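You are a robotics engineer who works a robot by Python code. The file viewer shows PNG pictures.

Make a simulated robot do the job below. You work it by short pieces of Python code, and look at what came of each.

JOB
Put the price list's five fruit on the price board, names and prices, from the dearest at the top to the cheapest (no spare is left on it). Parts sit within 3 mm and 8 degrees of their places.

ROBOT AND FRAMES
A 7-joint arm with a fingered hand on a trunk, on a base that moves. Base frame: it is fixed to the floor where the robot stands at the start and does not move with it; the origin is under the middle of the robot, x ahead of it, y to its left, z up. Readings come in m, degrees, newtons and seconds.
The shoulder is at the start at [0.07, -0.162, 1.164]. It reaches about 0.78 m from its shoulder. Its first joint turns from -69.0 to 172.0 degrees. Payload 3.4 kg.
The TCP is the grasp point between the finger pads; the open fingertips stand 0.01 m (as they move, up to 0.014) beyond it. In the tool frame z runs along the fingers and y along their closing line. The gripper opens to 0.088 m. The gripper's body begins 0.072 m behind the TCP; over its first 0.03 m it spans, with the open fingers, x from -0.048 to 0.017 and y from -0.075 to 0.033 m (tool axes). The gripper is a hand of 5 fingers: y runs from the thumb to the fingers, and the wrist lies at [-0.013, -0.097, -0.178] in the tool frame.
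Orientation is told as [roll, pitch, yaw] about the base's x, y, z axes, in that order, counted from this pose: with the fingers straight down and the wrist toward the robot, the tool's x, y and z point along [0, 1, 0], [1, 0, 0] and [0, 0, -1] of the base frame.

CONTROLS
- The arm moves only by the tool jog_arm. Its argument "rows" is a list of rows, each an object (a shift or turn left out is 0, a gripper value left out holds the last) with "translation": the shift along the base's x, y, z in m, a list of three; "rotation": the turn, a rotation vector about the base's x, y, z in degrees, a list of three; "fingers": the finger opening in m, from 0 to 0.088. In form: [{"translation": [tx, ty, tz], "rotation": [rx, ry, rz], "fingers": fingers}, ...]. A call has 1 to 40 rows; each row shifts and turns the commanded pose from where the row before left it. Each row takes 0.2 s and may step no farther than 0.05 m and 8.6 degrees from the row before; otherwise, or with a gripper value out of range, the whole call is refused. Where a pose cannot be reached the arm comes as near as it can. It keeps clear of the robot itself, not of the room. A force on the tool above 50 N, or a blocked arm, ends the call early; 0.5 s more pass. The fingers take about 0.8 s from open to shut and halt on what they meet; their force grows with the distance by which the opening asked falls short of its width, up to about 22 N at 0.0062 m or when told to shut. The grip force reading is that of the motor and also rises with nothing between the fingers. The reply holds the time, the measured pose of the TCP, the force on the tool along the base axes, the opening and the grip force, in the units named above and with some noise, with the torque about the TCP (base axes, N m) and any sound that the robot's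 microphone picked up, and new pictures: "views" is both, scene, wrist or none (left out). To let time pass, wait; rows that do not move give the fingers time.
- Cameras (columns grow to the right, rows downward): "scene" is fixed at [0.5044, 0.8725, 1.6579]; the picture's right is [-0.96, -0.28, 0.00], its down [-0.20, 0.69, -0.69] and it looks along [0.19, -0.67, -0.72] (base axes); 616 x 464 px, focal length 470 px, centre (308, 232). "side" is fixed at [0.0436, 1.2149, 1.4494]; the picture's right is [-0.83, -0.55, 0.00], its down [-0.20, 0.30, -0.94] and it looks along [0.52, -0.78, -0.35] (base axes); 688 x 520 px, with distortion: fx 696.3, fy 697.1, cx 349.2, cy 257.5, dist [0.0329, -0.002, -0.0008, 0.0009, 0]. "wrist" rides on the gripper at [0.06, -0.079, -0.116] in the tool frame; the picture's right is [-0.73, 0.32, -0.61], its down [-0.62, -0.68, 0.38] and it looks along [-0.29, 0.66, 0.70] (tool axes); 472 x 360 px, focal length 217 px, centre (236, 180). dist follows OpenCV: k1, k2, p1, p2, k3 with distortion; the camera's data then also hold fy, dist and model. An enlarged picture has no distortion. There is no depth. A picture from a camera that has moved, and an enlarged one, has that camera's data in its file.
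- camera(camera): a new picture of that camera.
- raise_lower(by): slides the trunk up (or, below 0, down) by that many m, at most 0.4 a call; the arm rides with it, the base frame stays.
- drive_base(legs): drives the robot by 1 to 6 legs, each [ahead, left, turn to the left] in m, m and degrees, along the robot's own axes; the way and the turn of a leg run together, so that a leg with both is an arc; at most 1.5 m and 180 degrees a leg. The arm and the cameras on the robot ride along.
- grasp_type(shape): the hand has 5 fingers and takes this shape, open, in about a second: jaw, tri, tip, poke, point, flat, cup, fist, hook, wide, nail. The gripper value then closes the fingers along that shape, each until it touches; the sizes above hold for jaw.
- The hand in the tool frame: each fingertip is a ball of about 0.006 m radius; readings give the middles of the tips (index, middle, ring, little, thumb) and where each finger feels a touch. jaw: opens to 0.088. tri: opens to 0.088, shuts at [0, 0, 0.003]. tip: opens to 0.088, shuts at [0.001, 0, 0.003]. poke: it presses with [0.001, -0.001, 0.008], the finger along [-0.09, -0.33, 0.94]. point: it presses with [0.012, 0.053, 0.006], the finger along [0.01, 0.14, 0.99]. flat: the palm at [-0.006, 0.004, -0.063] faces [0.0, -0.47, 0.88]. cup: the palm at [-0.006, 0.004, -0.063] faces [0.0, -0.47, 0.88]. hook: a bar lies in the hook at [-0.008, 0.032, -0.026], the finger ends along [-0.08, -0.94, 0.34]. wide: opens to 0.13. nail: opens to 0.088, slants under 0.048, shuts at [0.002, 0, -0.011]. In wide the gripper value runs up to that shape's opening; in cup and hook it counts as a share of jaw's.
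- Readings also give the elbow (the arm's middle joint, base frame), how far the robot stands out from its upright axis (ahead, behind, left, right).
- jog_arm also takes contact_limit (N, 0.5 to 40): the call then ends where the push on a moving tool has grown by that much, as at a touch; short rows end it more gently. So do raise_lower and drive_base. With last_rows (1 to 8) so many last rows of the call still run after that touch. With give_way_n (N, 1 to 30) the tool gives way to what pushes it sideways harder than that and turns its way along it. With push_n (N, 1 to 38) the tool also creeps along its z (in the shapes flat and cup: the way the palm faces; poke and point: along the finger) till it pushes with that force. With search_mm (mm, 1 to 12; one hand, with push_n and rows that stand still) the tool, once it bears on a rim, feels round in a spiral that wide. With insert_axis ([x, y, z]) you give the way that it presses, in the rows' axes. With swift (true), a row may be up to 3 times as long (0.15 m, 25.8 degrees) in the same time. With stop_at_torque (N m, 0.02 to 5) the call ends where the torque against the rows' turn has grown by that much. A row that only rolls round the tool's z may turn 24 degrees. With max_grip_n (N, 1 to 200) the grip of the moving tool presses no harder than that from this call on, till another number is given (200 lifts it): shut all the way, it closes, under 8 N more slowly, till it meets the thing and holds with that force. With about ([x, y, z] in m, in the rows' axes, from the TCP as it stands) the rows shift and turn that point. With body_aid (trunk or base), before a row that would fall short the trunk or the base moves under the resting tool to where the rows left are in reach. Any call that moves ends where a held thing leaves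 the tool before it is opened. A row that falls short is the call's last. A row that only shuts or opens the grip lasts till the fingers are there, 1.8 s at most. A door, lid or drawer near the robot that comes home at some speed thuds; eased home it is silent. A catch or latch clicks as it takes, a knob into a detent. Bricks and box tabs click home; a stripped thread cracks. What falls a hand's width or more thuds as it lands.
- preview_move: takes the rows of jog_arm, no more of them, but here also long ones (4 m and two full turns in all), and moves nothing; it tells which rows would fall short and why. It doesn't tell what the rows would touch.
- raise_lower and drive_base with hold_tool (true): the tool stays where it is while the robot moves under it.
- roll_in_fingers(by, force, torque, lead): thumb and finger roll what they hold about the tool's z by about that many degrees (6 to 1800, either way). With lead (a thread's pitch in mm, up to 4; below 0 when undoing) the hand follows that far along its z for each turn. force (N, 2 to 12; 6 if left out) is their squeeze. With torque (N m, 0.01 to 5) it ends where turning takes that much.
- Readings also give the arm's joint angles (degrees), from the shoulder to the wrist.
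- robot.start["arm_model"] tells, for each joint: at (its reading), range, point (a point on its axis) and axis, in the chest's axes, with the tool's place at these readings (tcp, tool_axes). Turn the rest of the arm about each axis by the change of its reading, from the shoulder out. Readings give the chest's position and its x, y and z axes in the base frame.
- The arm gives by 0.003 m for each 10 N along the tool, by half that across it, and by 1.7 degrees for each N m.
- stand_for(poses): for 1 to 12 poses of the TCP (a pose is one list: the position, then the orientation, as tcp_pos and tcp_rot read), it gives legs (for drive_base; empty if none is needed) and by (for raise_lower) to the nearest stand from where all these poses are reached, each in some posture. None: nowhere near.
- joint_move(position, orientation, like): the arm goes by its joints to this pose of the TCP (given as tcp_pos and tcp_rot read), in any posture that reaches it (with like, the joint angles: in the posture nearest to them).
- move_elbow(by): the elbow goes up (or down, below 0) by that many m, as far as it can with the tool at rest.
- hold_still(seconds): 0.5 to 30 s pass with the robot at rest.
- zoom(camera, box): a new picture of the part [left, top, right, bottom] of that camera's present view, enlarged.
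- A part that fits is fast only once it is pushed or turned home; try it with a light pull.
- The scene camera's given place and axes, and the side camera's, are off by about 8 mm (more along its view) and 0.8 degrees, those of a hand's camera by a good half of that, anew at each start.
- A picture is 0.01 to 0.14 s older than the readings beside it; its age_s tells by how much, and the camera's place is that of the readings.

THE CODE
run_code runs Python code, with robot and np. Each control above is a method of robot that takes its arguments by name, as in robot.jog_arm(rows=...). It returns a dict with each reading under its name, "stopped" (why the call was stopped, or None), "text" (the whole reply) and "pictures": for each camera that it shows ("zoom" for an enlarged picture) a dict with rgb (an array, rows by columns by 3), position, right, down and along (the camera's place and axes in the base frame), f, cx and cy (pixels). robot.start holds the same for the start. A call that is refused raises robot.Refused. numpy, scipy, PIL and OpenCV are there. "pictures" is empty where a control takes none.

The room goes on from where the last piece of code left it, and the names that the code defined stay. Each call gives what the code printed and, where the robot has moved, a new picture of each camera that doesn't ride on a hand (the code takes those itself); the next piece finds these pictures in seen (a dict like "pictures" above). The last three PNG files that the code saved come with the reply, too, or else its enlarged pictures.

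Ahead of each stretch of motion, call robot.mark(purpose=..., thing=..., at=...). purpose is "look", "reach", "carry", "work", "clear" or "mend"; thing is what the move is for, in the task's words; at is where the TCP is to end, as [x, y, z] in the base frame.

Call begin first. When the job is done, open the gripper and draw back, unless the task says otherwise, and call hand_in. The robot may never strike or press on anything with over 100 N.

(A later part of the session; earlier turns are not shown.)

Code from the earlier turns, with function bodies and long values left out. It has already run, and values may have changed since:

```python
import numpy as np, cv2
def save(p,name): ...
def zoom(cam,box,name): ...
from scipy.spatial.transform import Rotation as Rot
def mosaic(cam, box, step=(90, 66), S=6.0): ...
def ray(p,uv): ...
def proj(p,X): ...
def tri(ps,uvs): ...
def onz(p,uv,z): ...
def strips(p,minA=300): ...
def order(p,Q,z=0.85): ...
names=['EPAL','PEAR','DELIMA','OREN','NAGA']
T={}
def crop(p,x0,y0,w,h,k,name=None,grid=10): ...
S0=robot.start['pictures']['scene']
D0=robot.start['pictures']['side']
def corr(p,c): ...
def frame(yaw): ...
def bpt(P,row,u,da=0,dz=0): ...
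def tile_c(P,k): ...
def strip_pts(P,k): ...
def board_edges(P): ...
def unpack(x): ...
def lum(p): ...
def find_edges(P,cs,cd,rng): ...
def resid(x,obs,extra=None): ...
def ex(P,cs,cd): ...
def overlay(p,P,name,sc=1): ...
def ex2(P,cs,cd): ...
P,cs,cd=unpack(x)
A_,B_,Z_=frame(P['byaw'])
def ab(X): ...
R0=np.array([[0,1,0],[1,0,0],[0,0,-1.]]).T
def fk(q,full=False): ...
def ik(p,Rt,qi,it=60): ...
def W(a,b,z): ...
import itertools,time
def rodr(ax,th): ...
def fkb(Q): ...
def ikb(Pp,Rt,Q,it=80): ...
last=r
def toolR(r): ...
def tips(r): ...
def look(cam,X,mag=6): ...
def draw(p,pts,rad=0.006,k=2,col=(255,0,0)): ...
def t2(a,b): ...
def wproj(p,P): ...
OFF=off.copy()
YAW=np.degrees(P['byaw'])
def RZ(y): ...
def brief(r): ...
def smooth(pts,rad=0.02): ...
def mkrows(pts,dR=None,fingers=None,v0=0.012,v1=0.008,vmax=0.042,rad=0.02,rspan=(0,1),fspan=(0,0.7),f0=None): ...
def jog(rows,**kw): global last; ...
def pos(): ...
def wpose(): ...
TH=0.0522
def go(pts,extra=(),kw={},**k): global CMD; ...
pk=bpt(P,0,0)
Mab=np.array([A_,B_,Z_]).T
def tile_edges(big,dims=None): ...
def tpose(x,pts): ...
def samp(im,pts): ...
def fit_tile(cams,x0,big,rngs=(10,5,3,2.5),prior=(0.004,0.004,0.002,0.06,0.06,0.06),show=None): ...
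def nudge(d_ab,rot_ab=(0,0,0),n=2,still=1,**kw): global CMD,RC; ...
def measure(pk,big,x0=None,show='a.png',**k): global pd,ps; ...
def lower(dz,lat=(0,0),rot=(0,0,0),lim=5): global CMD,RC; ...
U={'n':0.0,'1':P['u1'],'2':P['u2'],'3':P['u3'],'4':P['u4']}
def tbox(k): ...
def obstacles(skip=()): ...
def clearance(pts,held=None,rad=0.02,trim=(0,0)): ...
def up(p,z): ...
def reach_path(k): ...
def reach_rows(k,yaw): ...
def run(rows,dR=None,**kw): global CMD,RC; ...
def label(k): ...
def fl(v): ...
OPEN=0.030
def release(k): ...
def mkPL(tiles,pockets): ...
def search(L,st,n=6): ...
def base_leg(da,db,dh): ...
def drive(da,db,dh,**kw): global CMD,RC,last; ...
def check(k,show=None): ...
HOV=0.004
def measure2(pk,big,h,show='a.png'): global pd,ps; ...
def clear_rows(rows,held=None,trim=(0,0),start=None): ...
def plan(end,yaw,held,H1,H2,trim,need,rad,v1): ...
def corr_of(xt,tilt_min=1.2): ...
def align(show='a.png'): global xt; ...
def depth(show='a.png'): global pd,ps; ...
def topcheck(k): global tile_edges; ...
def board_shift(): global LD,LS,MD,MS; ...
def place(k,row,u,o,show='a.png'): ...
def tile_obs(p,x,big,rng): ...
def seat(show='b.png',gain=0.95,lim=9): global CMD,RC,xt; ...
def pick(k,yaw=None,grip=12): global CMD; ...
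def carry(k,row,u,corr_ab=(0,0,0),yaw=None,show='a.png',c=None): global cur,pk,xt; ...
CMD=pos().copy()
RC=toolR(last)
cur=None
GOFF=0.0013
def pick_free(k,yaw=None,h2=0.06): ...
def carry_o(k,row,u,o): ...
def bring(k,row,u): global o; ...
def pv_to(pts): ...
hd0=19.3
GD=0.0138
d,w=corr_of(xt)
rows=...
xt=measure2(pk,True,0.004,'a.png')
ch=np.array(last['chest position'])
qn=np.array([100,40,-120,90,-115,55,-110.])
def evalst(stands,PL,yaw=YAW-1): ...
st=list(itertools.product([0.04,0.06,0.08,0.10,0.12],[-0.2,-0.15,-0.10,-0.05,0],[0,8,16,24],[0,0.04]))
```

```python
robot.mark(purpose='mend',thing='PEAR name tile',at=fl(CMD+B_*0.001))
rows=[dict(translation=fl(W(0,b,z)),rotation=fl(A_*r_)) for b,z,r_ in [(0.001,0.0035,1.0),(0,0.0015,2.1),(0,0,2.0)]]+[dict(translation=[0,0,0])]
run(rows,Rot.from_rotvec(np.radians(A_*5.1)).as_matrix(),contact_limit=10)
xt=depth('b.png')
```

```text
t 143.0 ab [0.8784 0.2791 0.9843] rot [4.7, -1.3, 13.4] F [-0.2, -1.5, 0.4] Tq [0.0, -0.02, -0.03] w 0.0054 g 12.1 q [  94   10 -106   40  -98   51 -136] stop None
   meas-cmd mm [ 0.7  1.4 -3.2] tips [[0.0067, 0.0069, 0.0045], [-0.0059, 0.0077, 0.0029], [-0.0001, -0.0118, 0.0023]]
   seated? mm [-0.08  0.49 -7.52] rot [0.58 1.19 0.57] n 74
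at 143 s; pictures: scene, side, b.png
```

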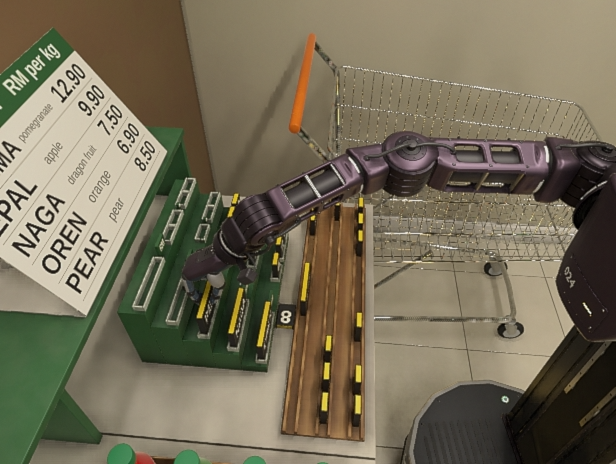

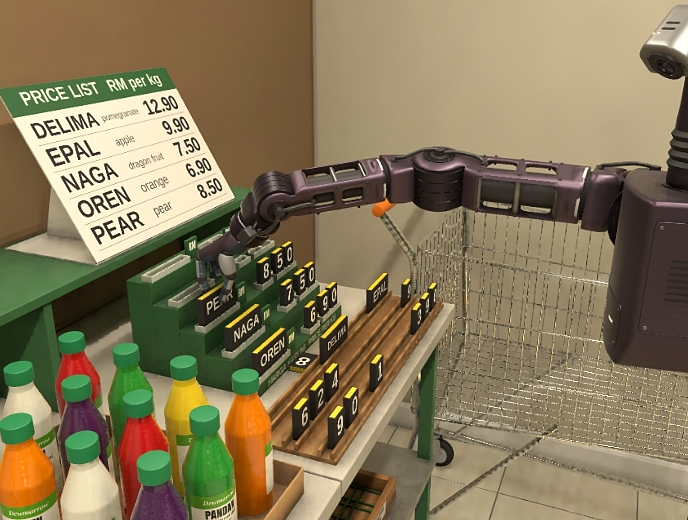

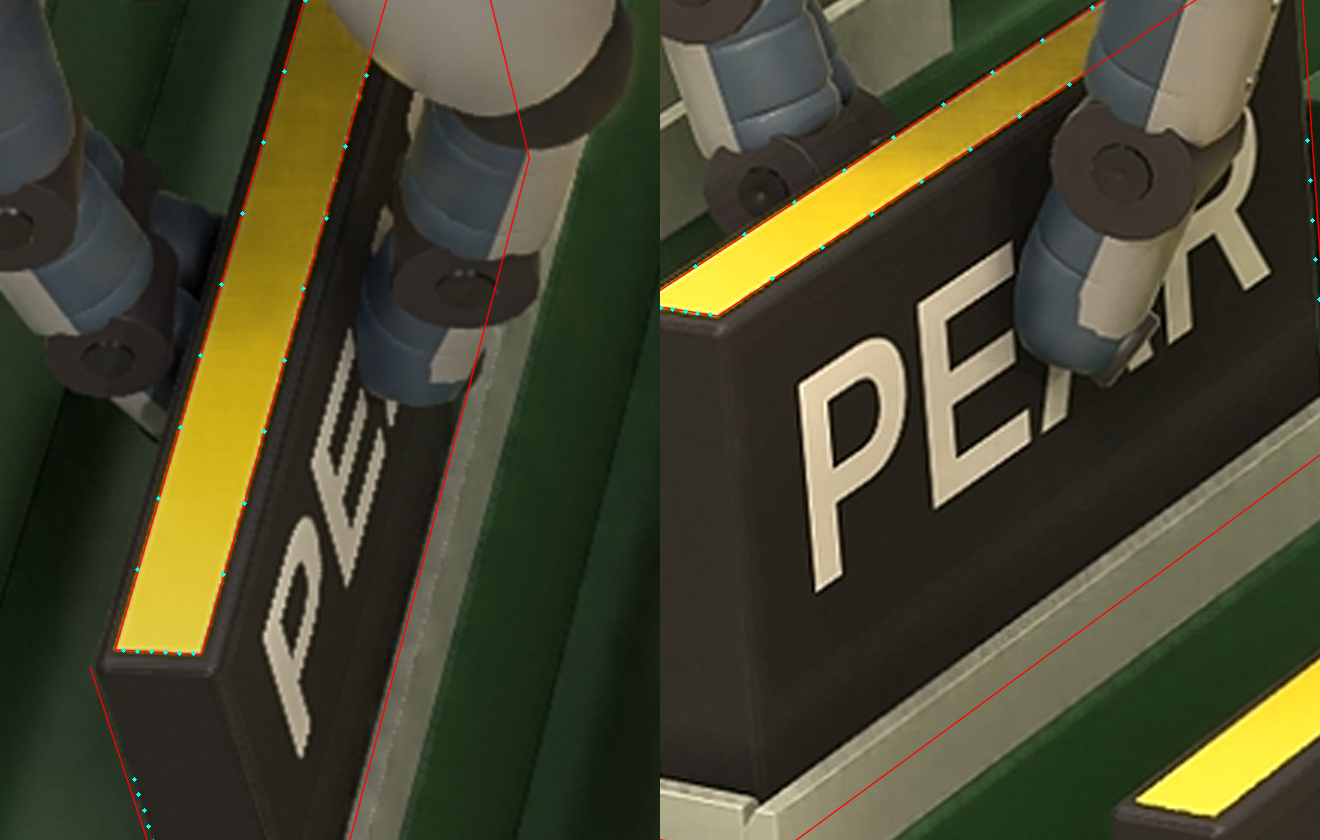

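```python
robot.mark(purpose='carry',thing='PEAR name tile',at=fl(CMD-[0,0,0.005]))
r=run([dict(translation=[0,0,-0.003]),dict(translation=[0,0,-0.002])],contact_limit=8); xt=depth('b.png')
L=[]
for k in ['F8','F9','M8','DELIMA','M0','F1','F0','EPAL']:
    for h in (0,0.055): L.append((k+('+' if h else ''),tile_c(P,k)-OFF-[0,0,GD-h]))
for r_,u in [(3,'4'),(4,'4'),(4,'n')]:
    for h in (0,0.045): L.append(('p%d%s'%(r_,u)+('+' if h else ''),bpt(P,r_,U[u],0,0.028+h)-OFF))
st=list(itertools.product([0.05,0.065,0.08,0.095,0.11],[-0.015,0,0.015,0.03,0.045,0.06],[-4,2,8,14,20],[0.065]))
search(L,st,10)
```

```text
t 143.9 ab [0.8777 0.2793 0.9826] rot [4.8, -1.5, 13.2] F [1.1, -0.9, 3.5] Tq [-0.03, -0.02, -0.01] w 0.0054 g 12.5 q [  94   11 -106   40  -98   50 -135] stop None
   meas-cmd mm [0.  1.6 0.1] tips [[0.0067, 0.0069, 0.0045], [-0.0059, 0.0077, 0.0029], [-0.0001, -0.0118, 0.0023]]
   seated? mm [ -0.07   0.46 -11.08] rot [-0.02 -0.08  0.56] n 70
(0.08, 0.015, 8, 0.065) F8:5/3 p44+:5/7 F1+:6/4 p44:7/7 F8+:8/3
(0.065, 0, 14, 0.065) F8:5/3 p44+:5/7 F1+:6/4 F8+:7/3 p44:7/7
(0.095, 0.03, 2, 0.065) p44+:4/7 F8:5/6 p44:6/7 F1+:6/4 F1:7/5
(0.11, 0.03, 2, 0.065) F1+:4/4 F8:5/6 F9:6/6 DELIMA:7/5 M8:7/6
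(0.05, -0.015, 20, 0.065) F8:4/6 p44+:4/7 F8+:6/3 F1+:6/4 p44:6/7
(0.095, 0.015, 8, 0.065) F1+:4/4 F8:4/3 M8:7/6 F9:7/6 DELIMA:7/5
(0.11, 0.045, 2, 0.065) F8:4/3 F8+:6/4 F9:6/6 M8:7/6 DELIMA:7/5
(0.08, 0, 8, 0.065) F1+:4/4 F1:6/5 F8:6/3 F9:8/6 M8:9/6
(0.08, 0, 14, 0.065) F1+:3/4 F8:4/3 F8+:6/3 M8:6/6 F9:7/6
(0.065, -0.015, 20, 0.065) F8:3/3 F1+:4/4 F8+:5/3 M8:6/6 F9:7/3
at 144 s; pictures: scene, side, b.png
```

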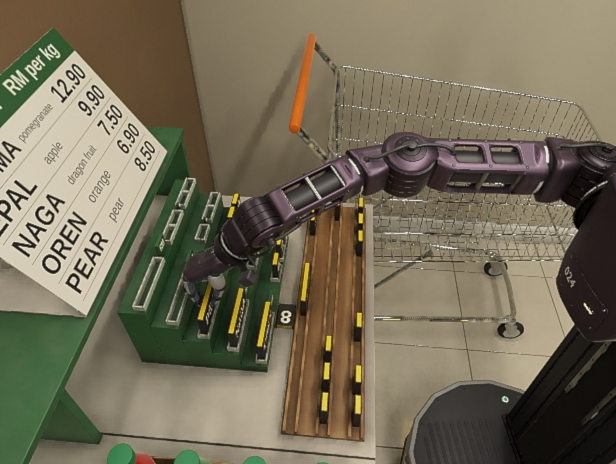

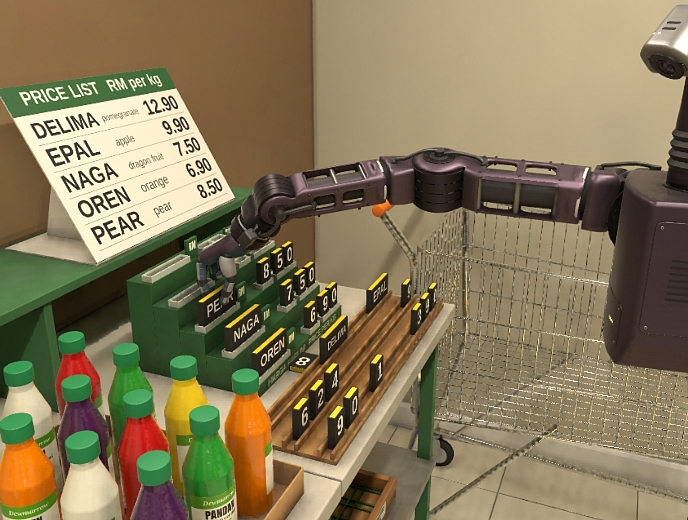

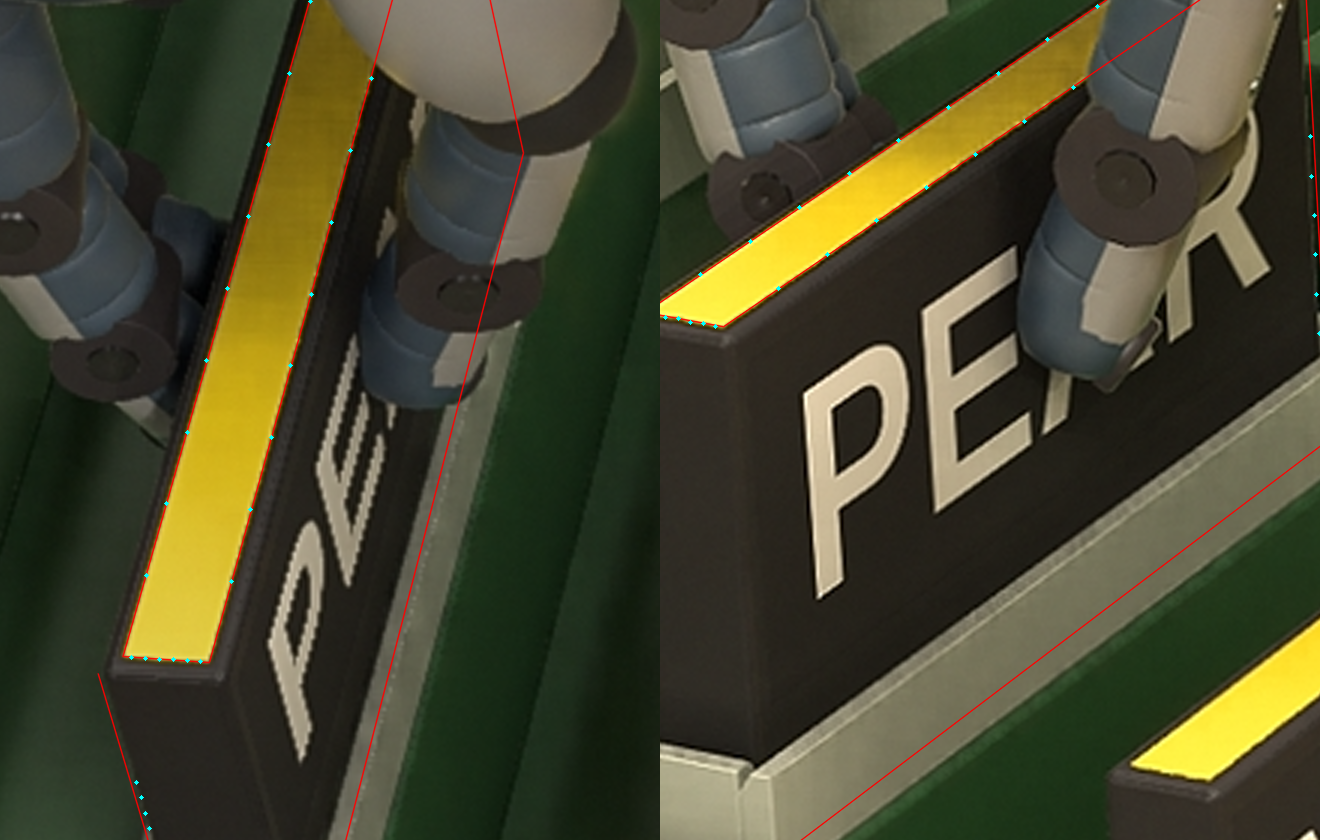

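```python
o=pick('F6'); assert abs(o[0])<3
e=ab(pos()-CMD); lo,hi=tbox('F6'); rel=Mab@np.r_[(lo[:2]+hi[:2])/2,lo[2]]-pos()+B_*o[1]/1000
robot.mark(purpose='carry',thing='digit tile 1',at=fl(bpt(P,4,U['1'],0,0.028)-OFF))
last=robot.raise_lower(by=0.065); print(brief(last),last['chest position']); CMD=CMD+[0,0,0.065]
assert last['stopped'] is None and last['gripper_width']>0.003 and pos()[2]>0.955
drive(0.08,0.015,8); print(ab(rel),last['stopped'])
```

```text
plan h 0.046 0.058 rows 13 [(9.5, 'hand', 'F6'), (11.0, 'hand', 'PEAR'), (18.0, 'hand', 'rim3')]
t 145.7 ab [0.8779 0.2793 0.9829] rot [4.6, -1.5, 13.3] F [-0.9, 0.0, -0.7] Tq [0.02, 0.03, 0.01] w 0.0165 g 0.1 q [  94   11 -106   40  -98   50 -135] stop None
t 150.9 ab [0.6042 0.2486 0.8982] rot [-0.2, -0.2, 10.3] F [1.3, -1.1, 0.5] Tq [0.01, -0.01, -0.04] w 0.0048 g 12.7 q [ 104   28 -127  126 -136   74  -59] stop None
   meas-cmd mm [-0.5  2.2  1.6] tips [[0.0078, 0.0084, 0.0043], [-0.0079, 0.0084, 0.0032], [-0.0001, -0.0112, 0.0028]]
   PEAR top off mm [-0.1  0.5 -0.   0.4 60. ]
   F6 top off mm [-1.2  0.5  0.3  1.7 56. ]
t 152.3 ab [0.6044 0.2465 0.9615] rot [-0.2, -0.1, 10.4] F [-0.1, -0.5, -0.4] Tq [-0.03, -0.01, 0.02] w 0.0046 g 11.9 q [ 104   28 -127  126 -136   74  -59] stop None [0.096, 0.2782, 1.2292]
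t 153.8 ab [0.6805 0.3261 0.9605] rot [-0.2, 0.0, 18.3] F [-0.5, -0.3, 0.1] Tq [-0.03, 0.0, 0.02] w 0.0038 g 12.0 q [ 104   28 -127  126 -136   74  -59] stop None [0.1683, 0.3046, 27.2] [0.172, 0.3093, 1.2283]
   meas-cmd mm [-0.5  3.7 -1.1] [-0.19 -0.06  0.05]
[ 0.0075  0.0013 -0.0441] None
at 154 s; pictures: scene, side, 367_zoom.png, 368_zoom.png, 369_zoom.png
```

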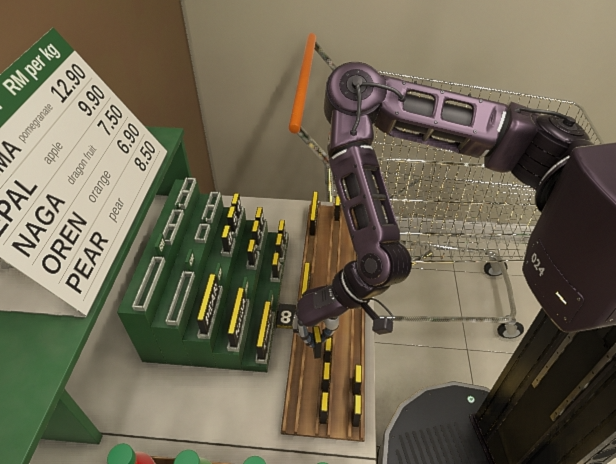

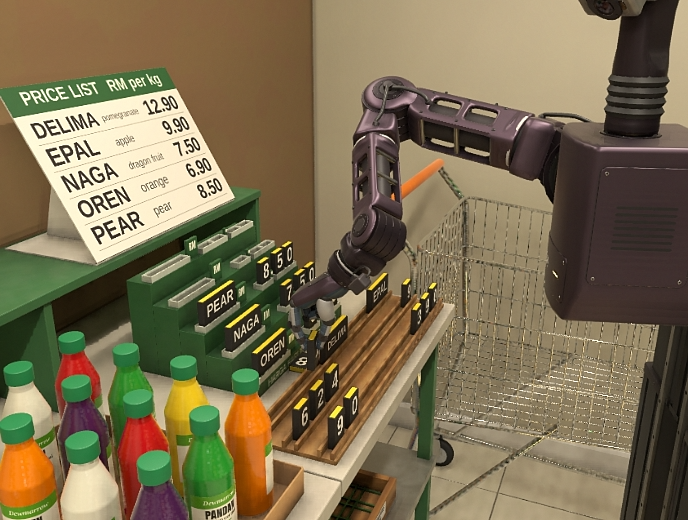

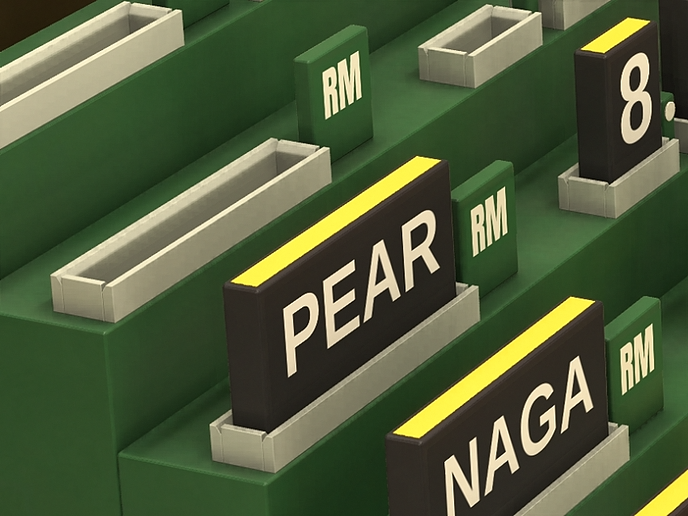

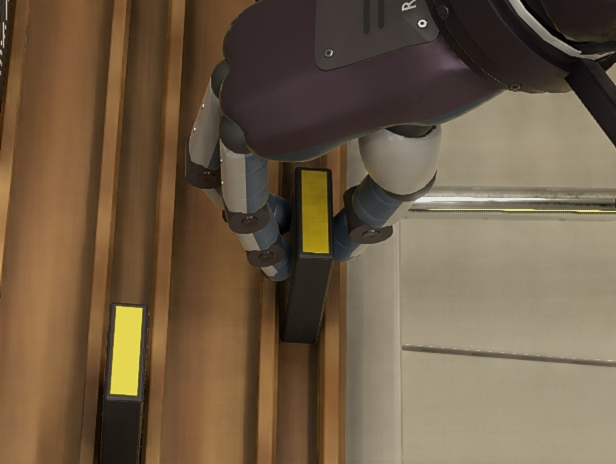

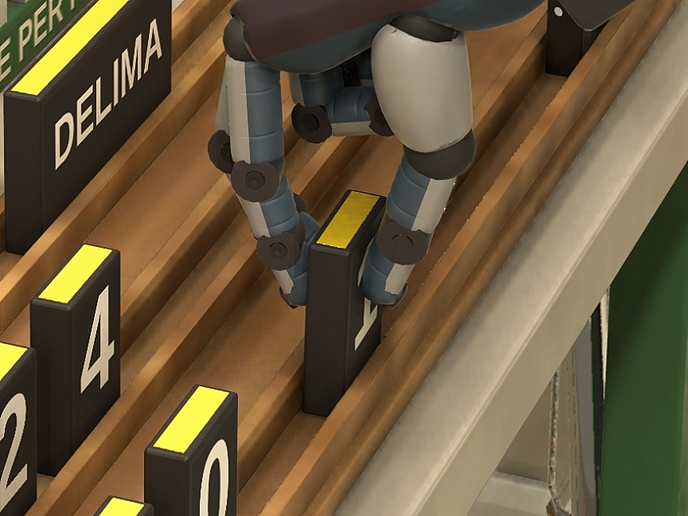

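```python
CMD=pos()+W(0.0003,-0.0008,0.001)
c=pos()+rel; ps=look('scene',c+[0,0,0.025]); pd=look('side',c+[0,0,0.025]); best=None
for da,tl in [(0,0),(0.003,-3),(-0.003,3)]:
    x,sd,n,ed=fit_tile([ps,pd],np.r_[ab(c)+[da,0,0],0,np.radians(tl),np.radians(9)],False,rngs=(12,8,4,2.5),prior=(0.005,0.005,0.003,0.06,0.12,0.08))
    if best is None or n>best[1]: best=(x,n)
x,sd,n,ed=fit_tile([ps,pd],best[0],False,rngs=(3,2.5),show='b.png'); print((x[:3]-ab(c))*1000,np.degrees(x[3:]),sd,n)
```

```text
[-0.4457  0.4015  2.4296] [-0.4637 -0.9968 12.7974] [0.0001 0.0001 0.0001 0.0019 0.0012 0.0025] 88
at 154 s; pictures: b.png
```

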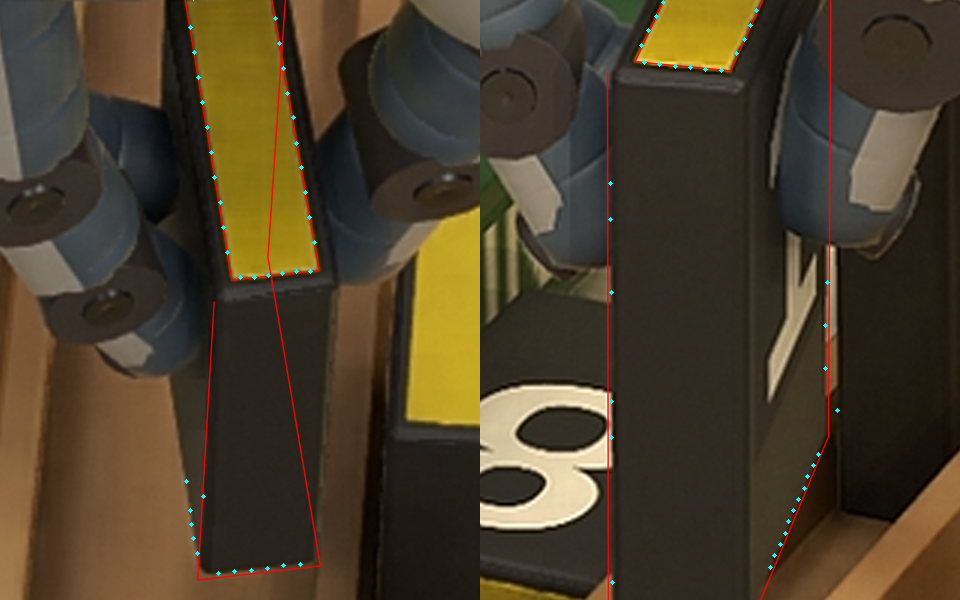

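```python
yaw_now=Rot.from_matrix(RC@R0.T).as_euler('xyz',degrees=True)[2]
carry('F6',4,'1',corr_ab=(0,0.0005,-0.0005),yaw=yaw_now-np.degrees(x[5]),c=Mab@x[:3])
```

```text
plan h 0.040 0.065 rows 15 [(9.4, 'tile', 'RM4'), (31.5, 'tile', 'rim4'), (32.4, 'hand', 'sign')]
t 157.3 ab [0.9718 0.1663 1.0688] rot [-0.2, -0.2, 5.5] F [-0.5, 0.3, -0.7] Tq [0.02, -0.01, -0.03] w 0.0037 g 12.5 q [ 104   35 -118   54  -96   53 -132] stop None
   meas-cmd mm [-1.   1.6 -1.2] tips [[0.0087, 0.0073, 0.0036], [-0.0067, 0.0085, 0.0036], [-0.0002, -0.0102, 0.0035]]
   tile-pocket mm [0.11 3.09 2.48] rot [-1.   -1.35 -1.46] sd [0.17 0.21 0.08] [0.21 0.2  0.22] n 77
at 157 s; pictures: scene, side, a.png
```

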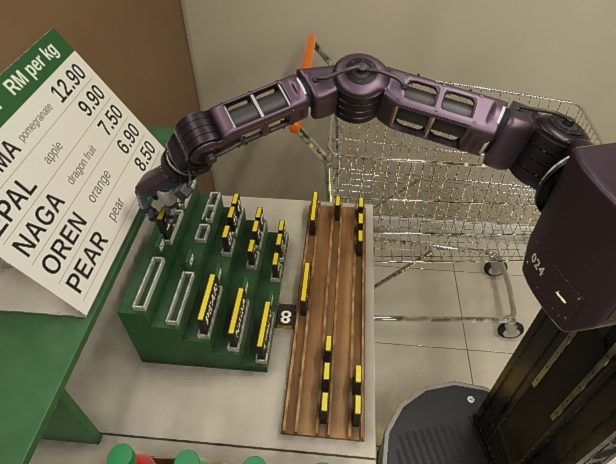

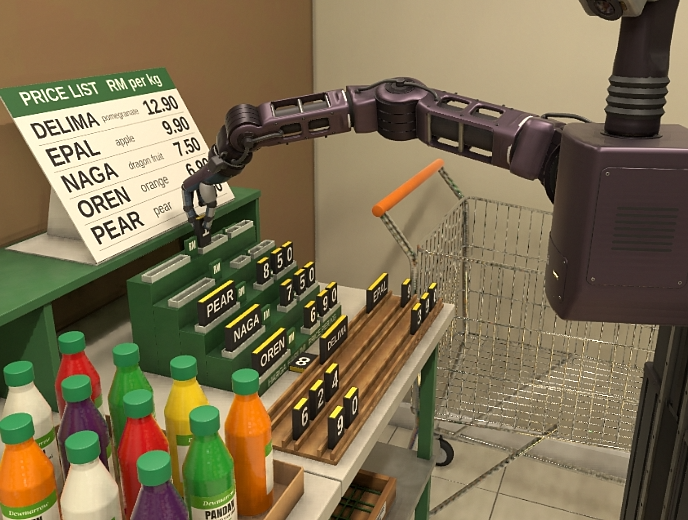

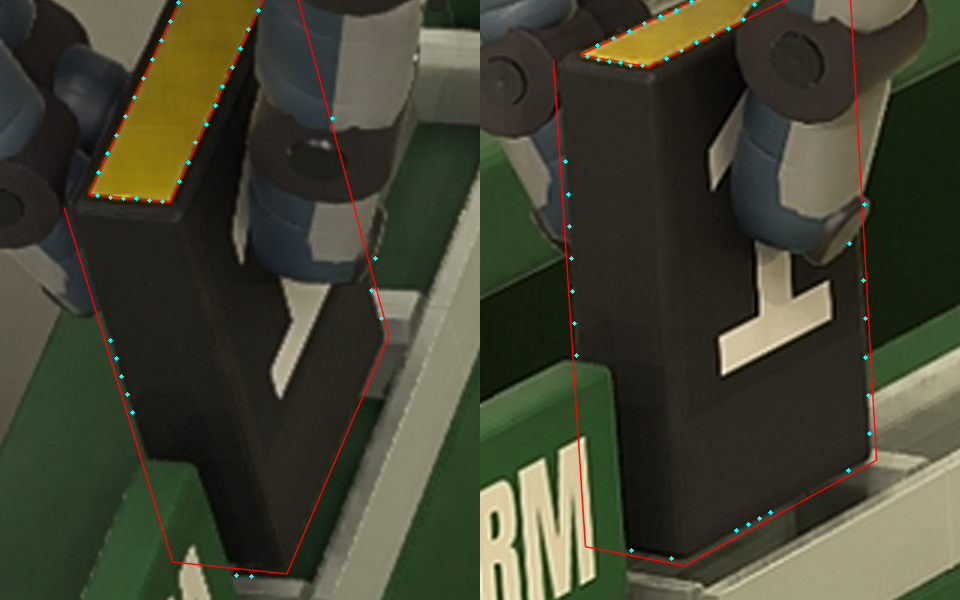

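```python
def corr_of(xt,tilt_min=1.2):
    w=-xt[3:].copy()
    for i in (0,1):
        if abs(np.degrees(w[i]))<(0.8 if i==0 else tilt_min): w[i]=0
    r=Rot.from_rotvec(xt[3:]).apply([0.002,0,TH-GD]); d=Rot.from_rotvec(w).apply(r)-r
    d[:2]+=(ab(pk)-xt[:3])[:2]+0.3*np.clip(ab(pos()-CMD)[:2],-0.002,0.002); return d,np.degrees(w)
def align(show='a.png'):
    global xt
    d,w=corr_of(xt,1.5); h=(xt[2]-pk[2]); hz=0.0045 if cur[0] in names else 0.003; d[2]+=min(0.001,hz-h); print('   align',d*1000,w.round(2))
    nudge(d,w); xt=measure2(pk,cur[0] in names,hz,show)
def good(): 
    d=(xt[:3]-ab(pk))*1000; w=np.degrees(xt[3:]); return abs(d[0])<2.2 and abs(d[1])<2.2 and abs(w[2])<(1.3 if cur[0] in names else 4.5) and abs(w[0])<(1.2 if cur[0] in names else 2.5) and abs(w[1])<3.5
align()
if good(): print(seat(show='b.png'))
```

```text
align [-0.4287 -3.2602  0.5287] [1.   0.   1.46]
t 158.4 ab [0.9706 0.163  1.0702] rot [0.7, 0.0, 7.1] F [0.0, 0.2, 0.2] Tq [0.01, 0.01, 0.0] w 0.0037 g 12.0 q [ 104   36 -117   54  -95   52 -135] stop None
   meas-cmd mm [-1.7804  1.5947 -0.3197]
   tile-pocket mm [-0.79  0.74  4.7 ] rot [-0.16 -0.88  0.47] sd [0.16 0.17 0.06] [0.15 0.17 0.24] n 86
   seat [ 0.26 -0.27  0.  ] [0. 0. 0.]
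t 159.7 ab [0.9728 0.1612 1.055 ] rot [0.7, 0.0, 7.1] F [-0.4, 0.2, -0.2] Tq [-0.01, -0.03, 0.01] w 0.0040 g 11.9 q [ 102   36 -117   54  -96   50 -135] stop None
   meas-cmd mm [ 0.2 -0.   0.4] tips [[0.0087, 0.0073, 0.0036], [-0.0067, 0.0085, 0.0036], [-0.0002, -0.0102, 0.0035]]
   seated? mm [  0.52  -0.39 -10.97] rot [ 0.11 -0.39  0.66] n 63
True
at 160 s; pictures: scene, side, a.png, b.png
```

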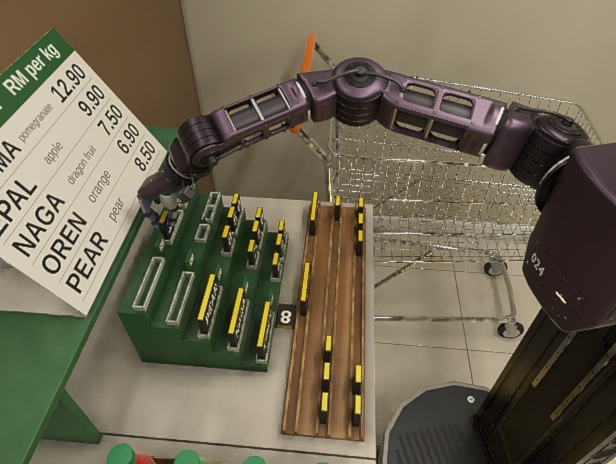

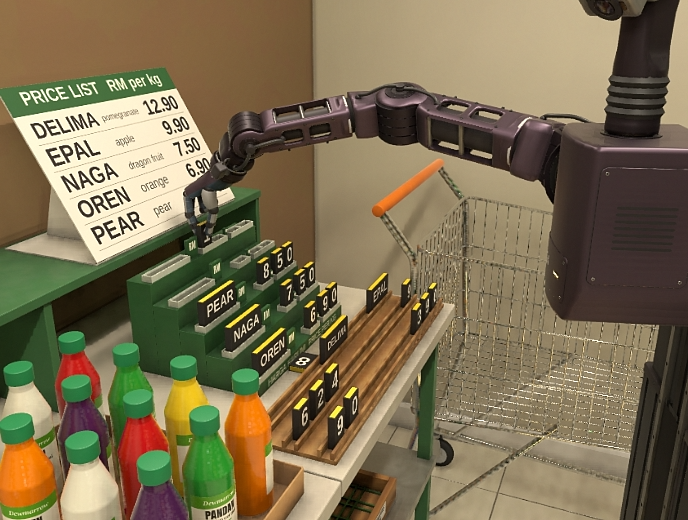

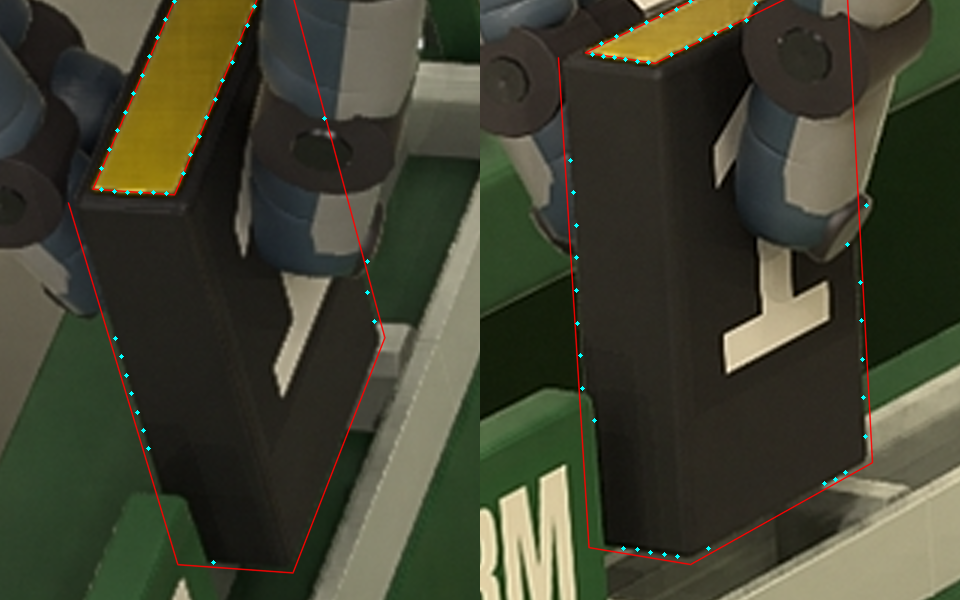

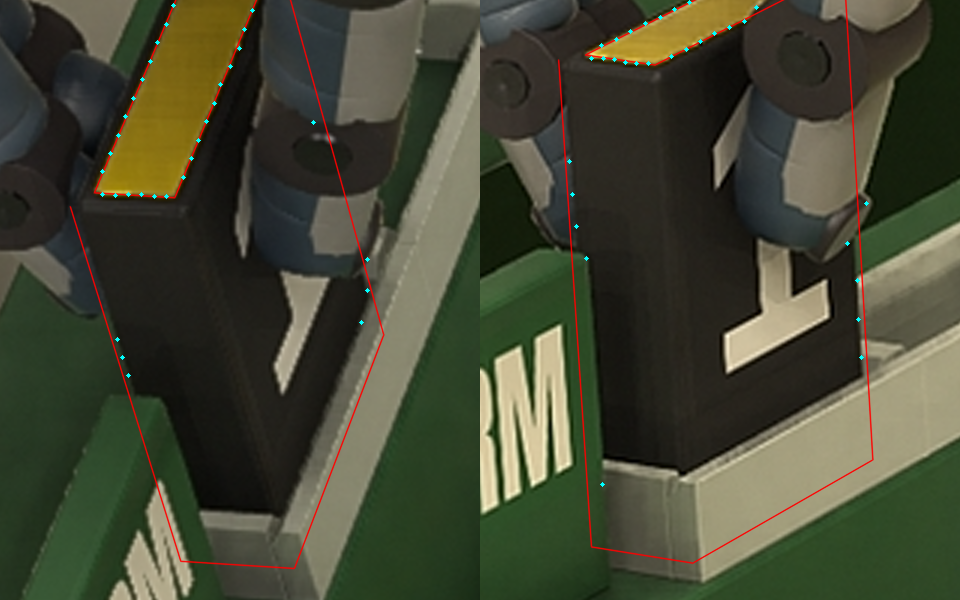

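```python
def pv_job(k,row,u):
    g=tile_c(P,k)-OFF-[0,0,GD]; e=bpt(P,row,U[u],0,HOV+TH-GD)-OFF+A_*0.002
    print(k,pv_to([CMD+[0,0,0.05],g+[0,0,0.06],g,g+[0,0,0.05],e+[0,0,0.03],e,e-[0,0,0.016],e+[0,0,0.035]]))
for j in [('F0',3,'4'),('F1',3,'3'),('M0',3,'2'),('EPAL',3,'n'),('F8',4,'4'),('F9',4,'3'),('M8',4,'2'),('DELIMA',4,'n')]: pv_job(*j)
HOV=0.0045
bring('F0',3,'4')
```

```text
F0 every row is in reach
F1 every row is in reach
M0 every row is in reach
EPAL every row is in reach
F8 every row is in reach
F9 every row is in reach
M8 every row is in reach
DELIMA every row is in reach
   plan h 0.046 0.058 rows 17 [(9.3, 'hand', 'F0'), (11.2, 'hand', 'F6'), (16.0, 'hand', 'M0')]
t 161.0 ab [0.9729 0.1609 1.055 ] rot [0.7, 0.0, 7.1] F [0.5, 0.2, -0.3] Tq [0.02, 0.01, -0.03] w 0.0175 g 0.0 q [ 102   36 -117   54  -96   50 -135] stop None
t 167.7 ab [ 0.6033 -0.0822  0.8985] rot [-0.1, -0.2, 10.4] F [-1.0, -0.3, 0.3] Tq [0.06, 0.02, -0.02] w 0.0078 g 12.0 q [ 106  124 -132  124 -138   40 -142] stop None
   meas-cmd mm [-1.5  1.4  1.9] tips [[0.0059, 0.0085, 0.0034], [-0.0072, 0.0086, 0.0032], [-0.0001, -0.0113, 0.002]]
   F6 top off mm [ 0.3 -0.2 -0.1  0.3 60. ]
   F0 top off mm [ 1.5  0.8  0.3  1.8 56. ]
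   plan h 0.050 0.035 rows 14 [(12.3, 'tile', 'M0'), (12.8, 'tile', 'M1'), (15.5, 'tile', 'F1')]
t 169.7 ab [ 0.7397 -0.0342  1.0051] rot [0.0, 0.1, 10.5] F [-0.1, -0.9, 0.1] Tq [0.04, -0.02, 0.0] w 0.0002 g 6.5 q [ 104   97 -111  115 -120   55 -135] stop stopped in row 8: the held thing left the tool; the commanded pose is now the measured one
   meas-cmd mm [-183.8  -58.   -30.8] tips [[0.007, 0.0042, 0.0032], [-0.0072, 0.0042, 0.0029], [0.0007, -0.0056, 0.0018]]
Traceback (most recent call last):
  File "code67", line 7, in <module>
    bring('F0',3,'4')
    ~~~~~^^^^^^^^^^^^
  File "code55", line 21, in bring
    o=pick(k); carry_o(k,row,u,o)
               ~~~~~~~^^^^^^^^^^^
  File "code55", line 18, in carry_o
    e=ab(pos()-CMD); carry(k,row,u,corr_ab=(0.6*e[0]-0.0002*np.clip(o[0],-2,2),0.5*e[1]-o[1]/1000,0.6*e[2]))
                     ~~~~~^^^^^^^^^^^^^^^^^^^^^^^^^^^^^^^^^^^^^^^^^^^^^^^^^^^^^^^^^^^^^^^^^^^^^^^^^^^^^^^^^^
  File "code53", line 13, in carry
    if r['stopped']: raise RuntimeError('stopped')
                     ^^^^^^^^^^^^^^^^^^^^^^^^^^^^^
RuntimeError: stopped
at 170 s; pictures: scene, side, 399_zoom.png, 400_zoom.png, 401_zoom.png
```

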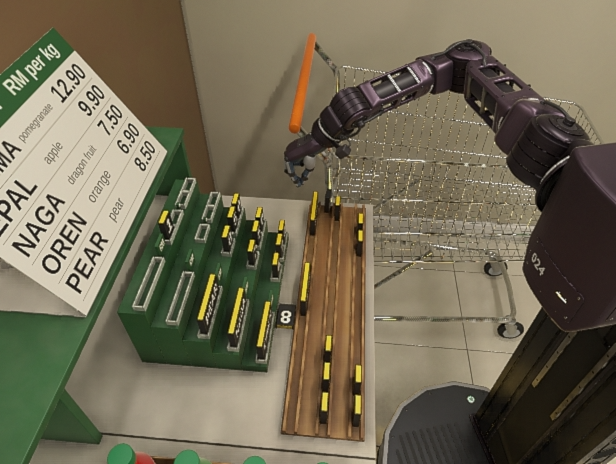

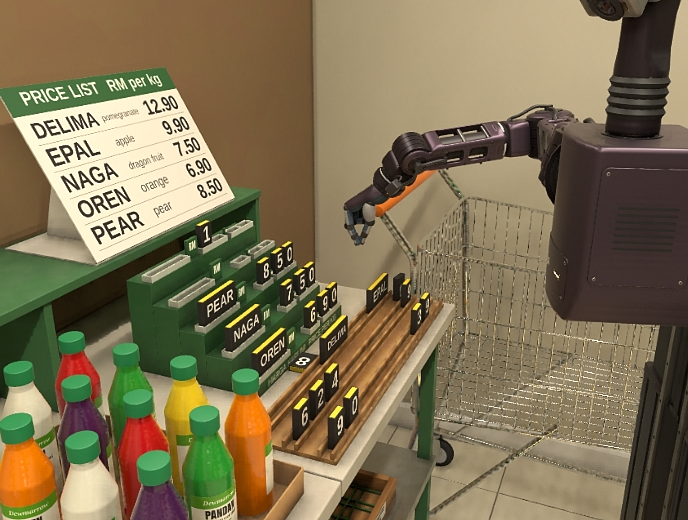

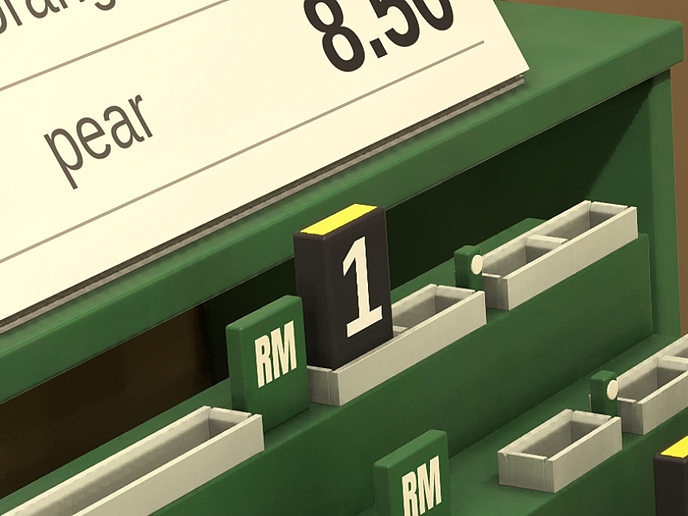

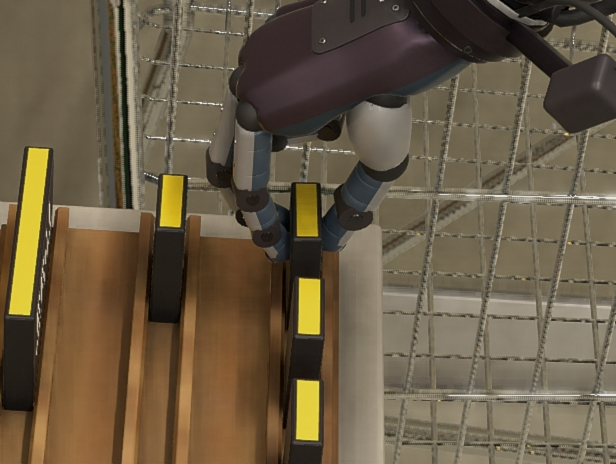

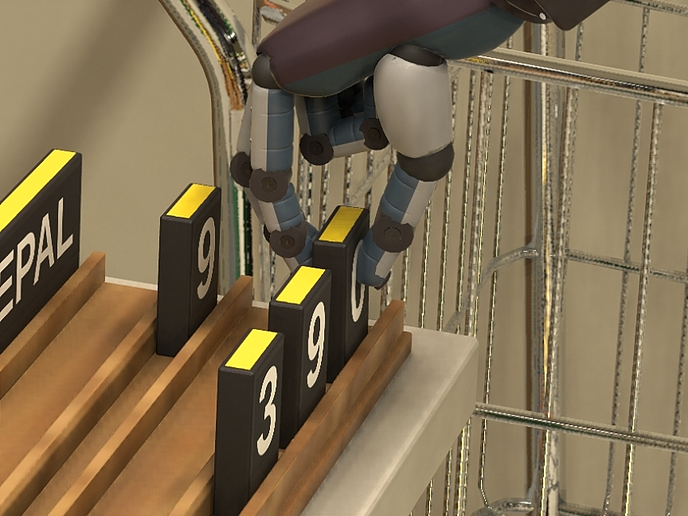

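```python
print(last['text'])
CMD=pos().copy(); RC=toolR(last); cur=None
X0,e=tri([corr(S0,cs),corr(D0,cd)],[(328,200),(398,287)]); print(ab(X0),e)
for k in ['M0','F1','EPAL','F2']: print(k,topcheck(k))
ps=look('scene',X0); pd=look('side',X0)
save(cv2.resize(ps['rgb'],None,fx=2,fy=2,interpolation=cv2.INTER_CUBIC),'a.png'); save(cv2.resize(pd['rgb'],None,fx=2,fy=2,interpolation=cv2.INTER_CUBIC),'b.png')
```

```text
t: 169.7
tcp_pos: [0.732, 0.112, 1.0051]
tcp_rot: [0.0, 0.1, 10.5]
ft_force: [-0.1, -0.9, 0.1]
torque: [0.04, -0.02, 0.0]
gripper_width: 0.0002
grip_force: 6.5
shape: tri
fingertips: [[0.007, 0.0042, 0.0032], [-0.0072, 0.0042, 0.0029], [-0.021, -0.0062, -0.0456], [-0.0304, -0.0063, -0.0522], [0.0007, -0.0056, 0.0018]]
joint angles: [103.6, 97.3, -111.4, 115.3, -120.3, 55.0, -135.1]
elbow: [0.4388, -0.0816, 1.2149]
joints allow a turn about the tool's z of: [40.0, -20.0]
trunk travel left (down, up): [-0.714, 0.226]
robot x, y, heading: [0.1683, 0.3045, 27.2]
stands out: [0.445, 0.261, 0.261, 0.535]
chest position: [0.1686, 0.3054, 1.2269]
chest axes: [[0.8884, 0.4591, 0.0019], [-0.4591, 0.8884, 0.0027], [-0.0005, -0.0032, 1.0]]
stopped in row 8: the held thing left the tool; the commanded pose is now the measured one
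[ 0.6923 -0.109   0.8797] 0.0013710431157295197
M0 [-0.   0.  -0.1 -0.1 53. ]
F1 [-0.  -0.  -0.1  0.2 53. ]
EPAL [-0.  -0.   0.1 -0.  56. ]
F2 [-0.  0. -0. -0. 58.]
at 170 s; pictures: a.png, b.png
```

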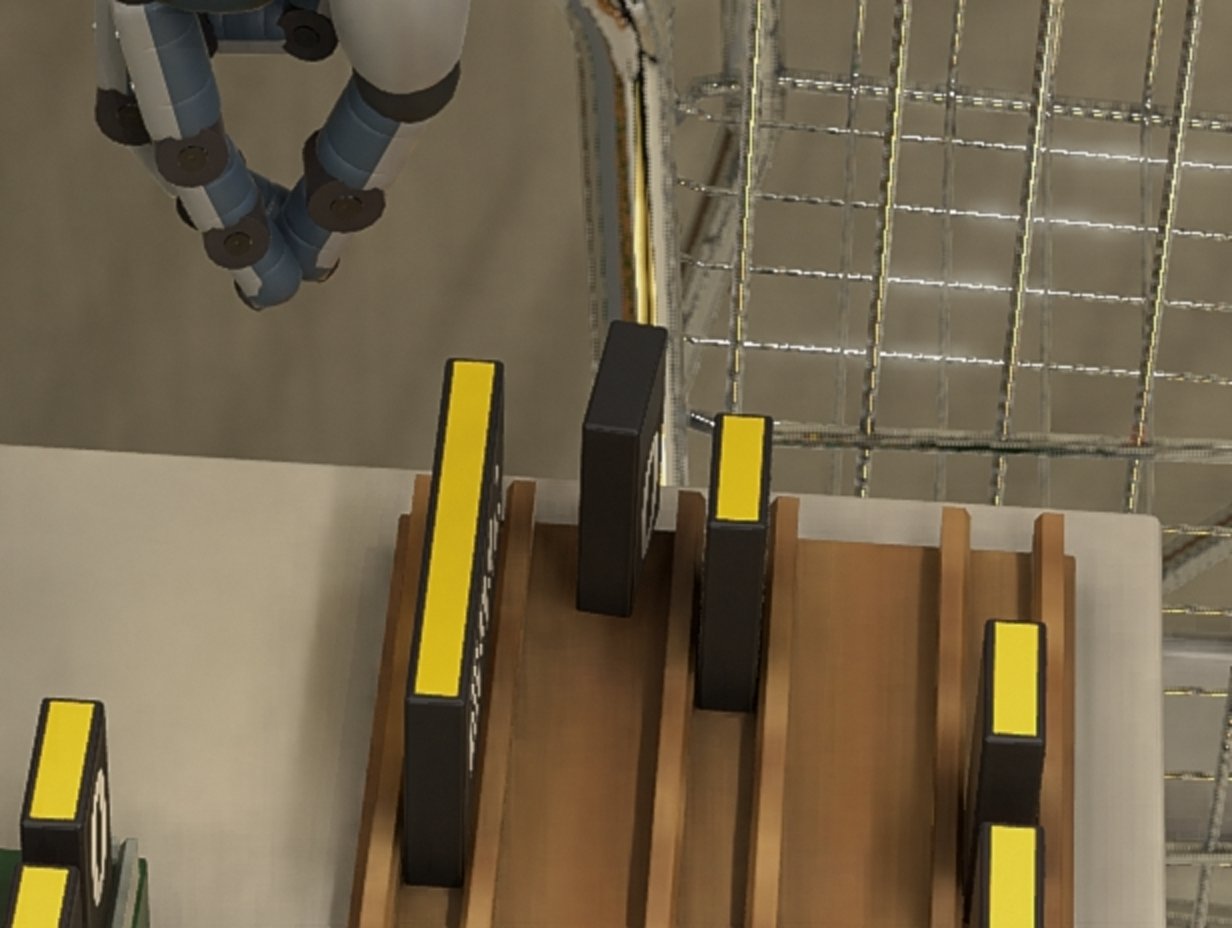

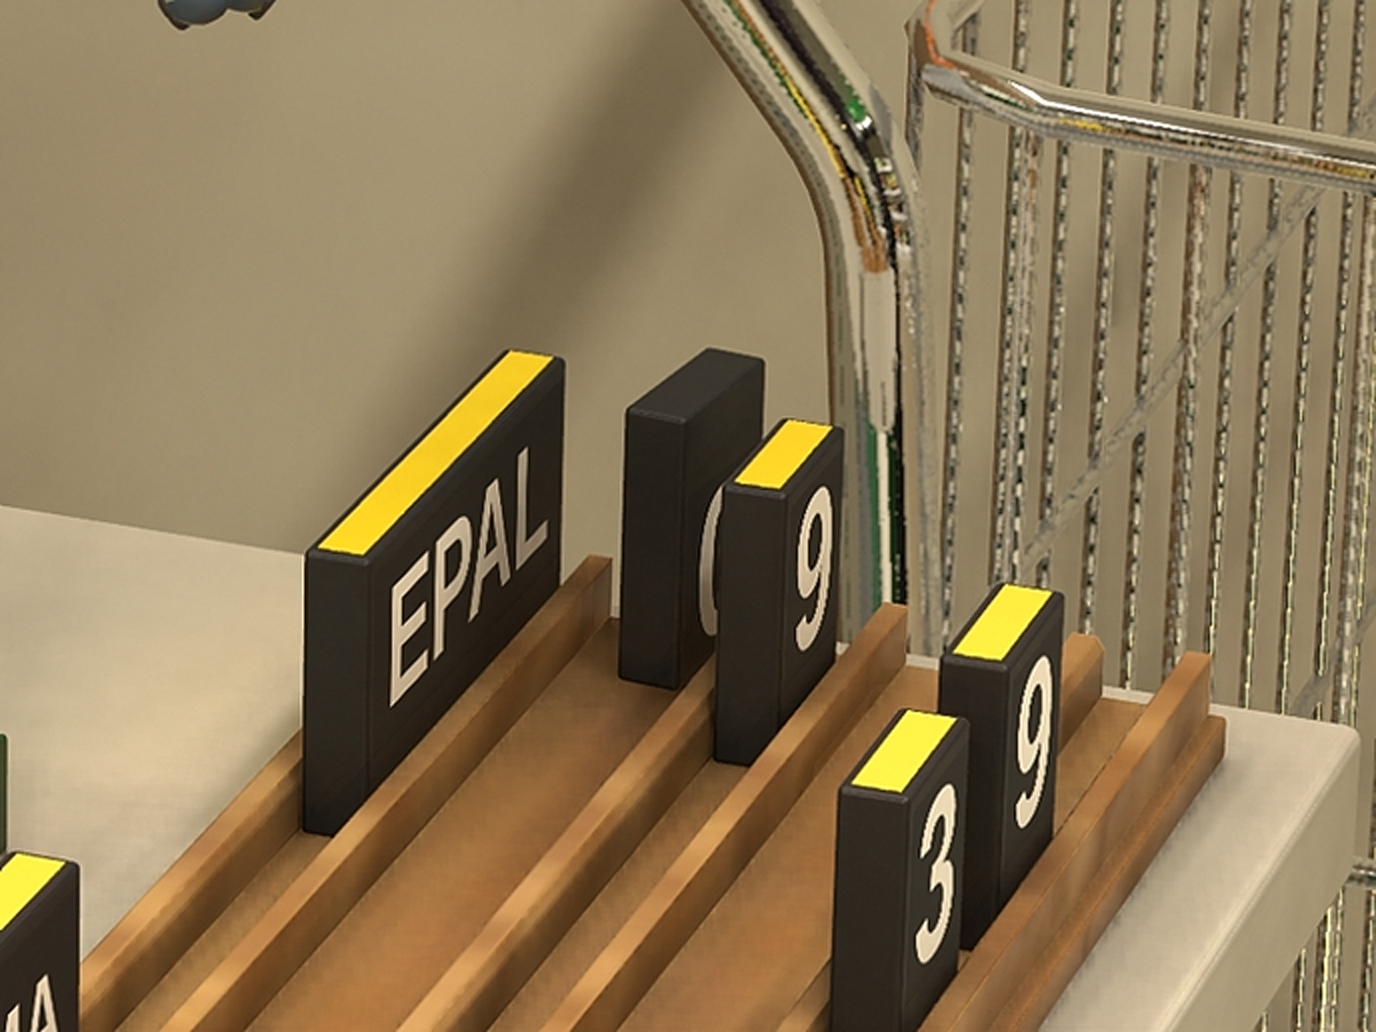

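```python
c1,_=tri([ps,pd],[np.array((608,612))/2,np.array((647,684))/2]); tl,_=tri([ps,pd],[np.array((612,429))/2,np.array((657,414))/2]); tr,_=tri([ps,pd],[np.array((640,324))/2,np.array((738,354))/2])
print(ab(c1),ab(tl),ab(tr),np.degrees(np.arctan2(-(ab(tl)-ab(tr))[0],(ab(tl)-ab(tr))[1])))
FL=ab((tl+tr)/2); T_flip=T.pop('F0')
EXTRA={'flip0':(FL-[0.008,0.018,0.052],FL+[0.008,0.018,0]),'flat8':(np.array([0.739,0.186,0.84]),np.array([0.775,0.24,0.859])),'trolley':(np.array([0.0,-0.8,0.5]),np.array([0.72,-0.2,0.94]))}
_obs=obstacles
def obstacles(skip=()):
    O=_obs(skip); O.update({k:v for k,v in EXTRA.items() if k not in skip}); return O
GRIP=7; GD=0.0145
def pick_free(k,yaw=None,h2=0.06,via=()):
    yaw=YAW-1.0 if yaw is None else yaw
    g=tile_c(P,k)-OFF-[0,0,GD]+A_*GOFF; dR=RZ(yaw)@R0@RC.T
    rows=mkrows([CMD,*via,g+[0,0,h2],g],dR,fingers=OPEN,f0=max(last['gripper_width'],0.012),fspan=(0,0.25),v0=0.012,v1=0.005,rad=0.028,rspan=(0,0.7))
    c=clear_rows(rows,None,(0,0.026)); print('  ',len(rows),c); assert c[0][0]>7
    pv=robot.preview_move(rows=rows)['text']
    if not pv.startswith('every row'): print(pv); raise RuntimeError('reach')
    robot.mark(purpose='reach',thing=label(k),at=fl(g))
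    r=run(rows+[dict(fingers=0.0)],dR,max_grip_n=GRIP)
    if r['stopped'] or not(0.003<r['gripper_width']<0.014): raise RuntimeError('grasp')
    o=topcheck(k); print('  ',k,'top off mm',o); return o
o=pick_free('EPAL'); print(last['touch'])
```

```text
[ 0.6924 -0.0899  0.8553] [ 0.6928 -0.0902  0.906 ] [ 0.6889 -0.1233  0.9056] -6.656048092906122
   6 [(9.8, 'hand', 'EPAL'), (25.3, 'hand', 'M0'), (25.6, 'hand', 'flip0')]
t 173.3 ab [ 0.7167 -0.0622  0.8927] rot [0.0, 0.2, 10.5] F [-0.2, -0.2, 0.7] Tq [-0.02, 0.0, 0.02] w 0.0079 g 7.2 q [  93   96 -126  109 -139   33 -120] stop None
   meas-cmd mm [ 1.9 -0.1 -3.2] tips [[0.0073, 0.0087, 0.004], [-0.0067, 0.0094, 0.003], [0.001, -0.0118, 0.0028]]
   EPAL top off mm [ 7.   0.2  1.  -0.1 34. ]
[[0.0071, 0.0047, 0.0041], [-0.0065, 0.0048, 0.0025], None, None, [-0.0003, -0.0079, 0.0031]]
at 173 s; pictures: scene, side, 417_zoom.png, 418_zoom.png
```

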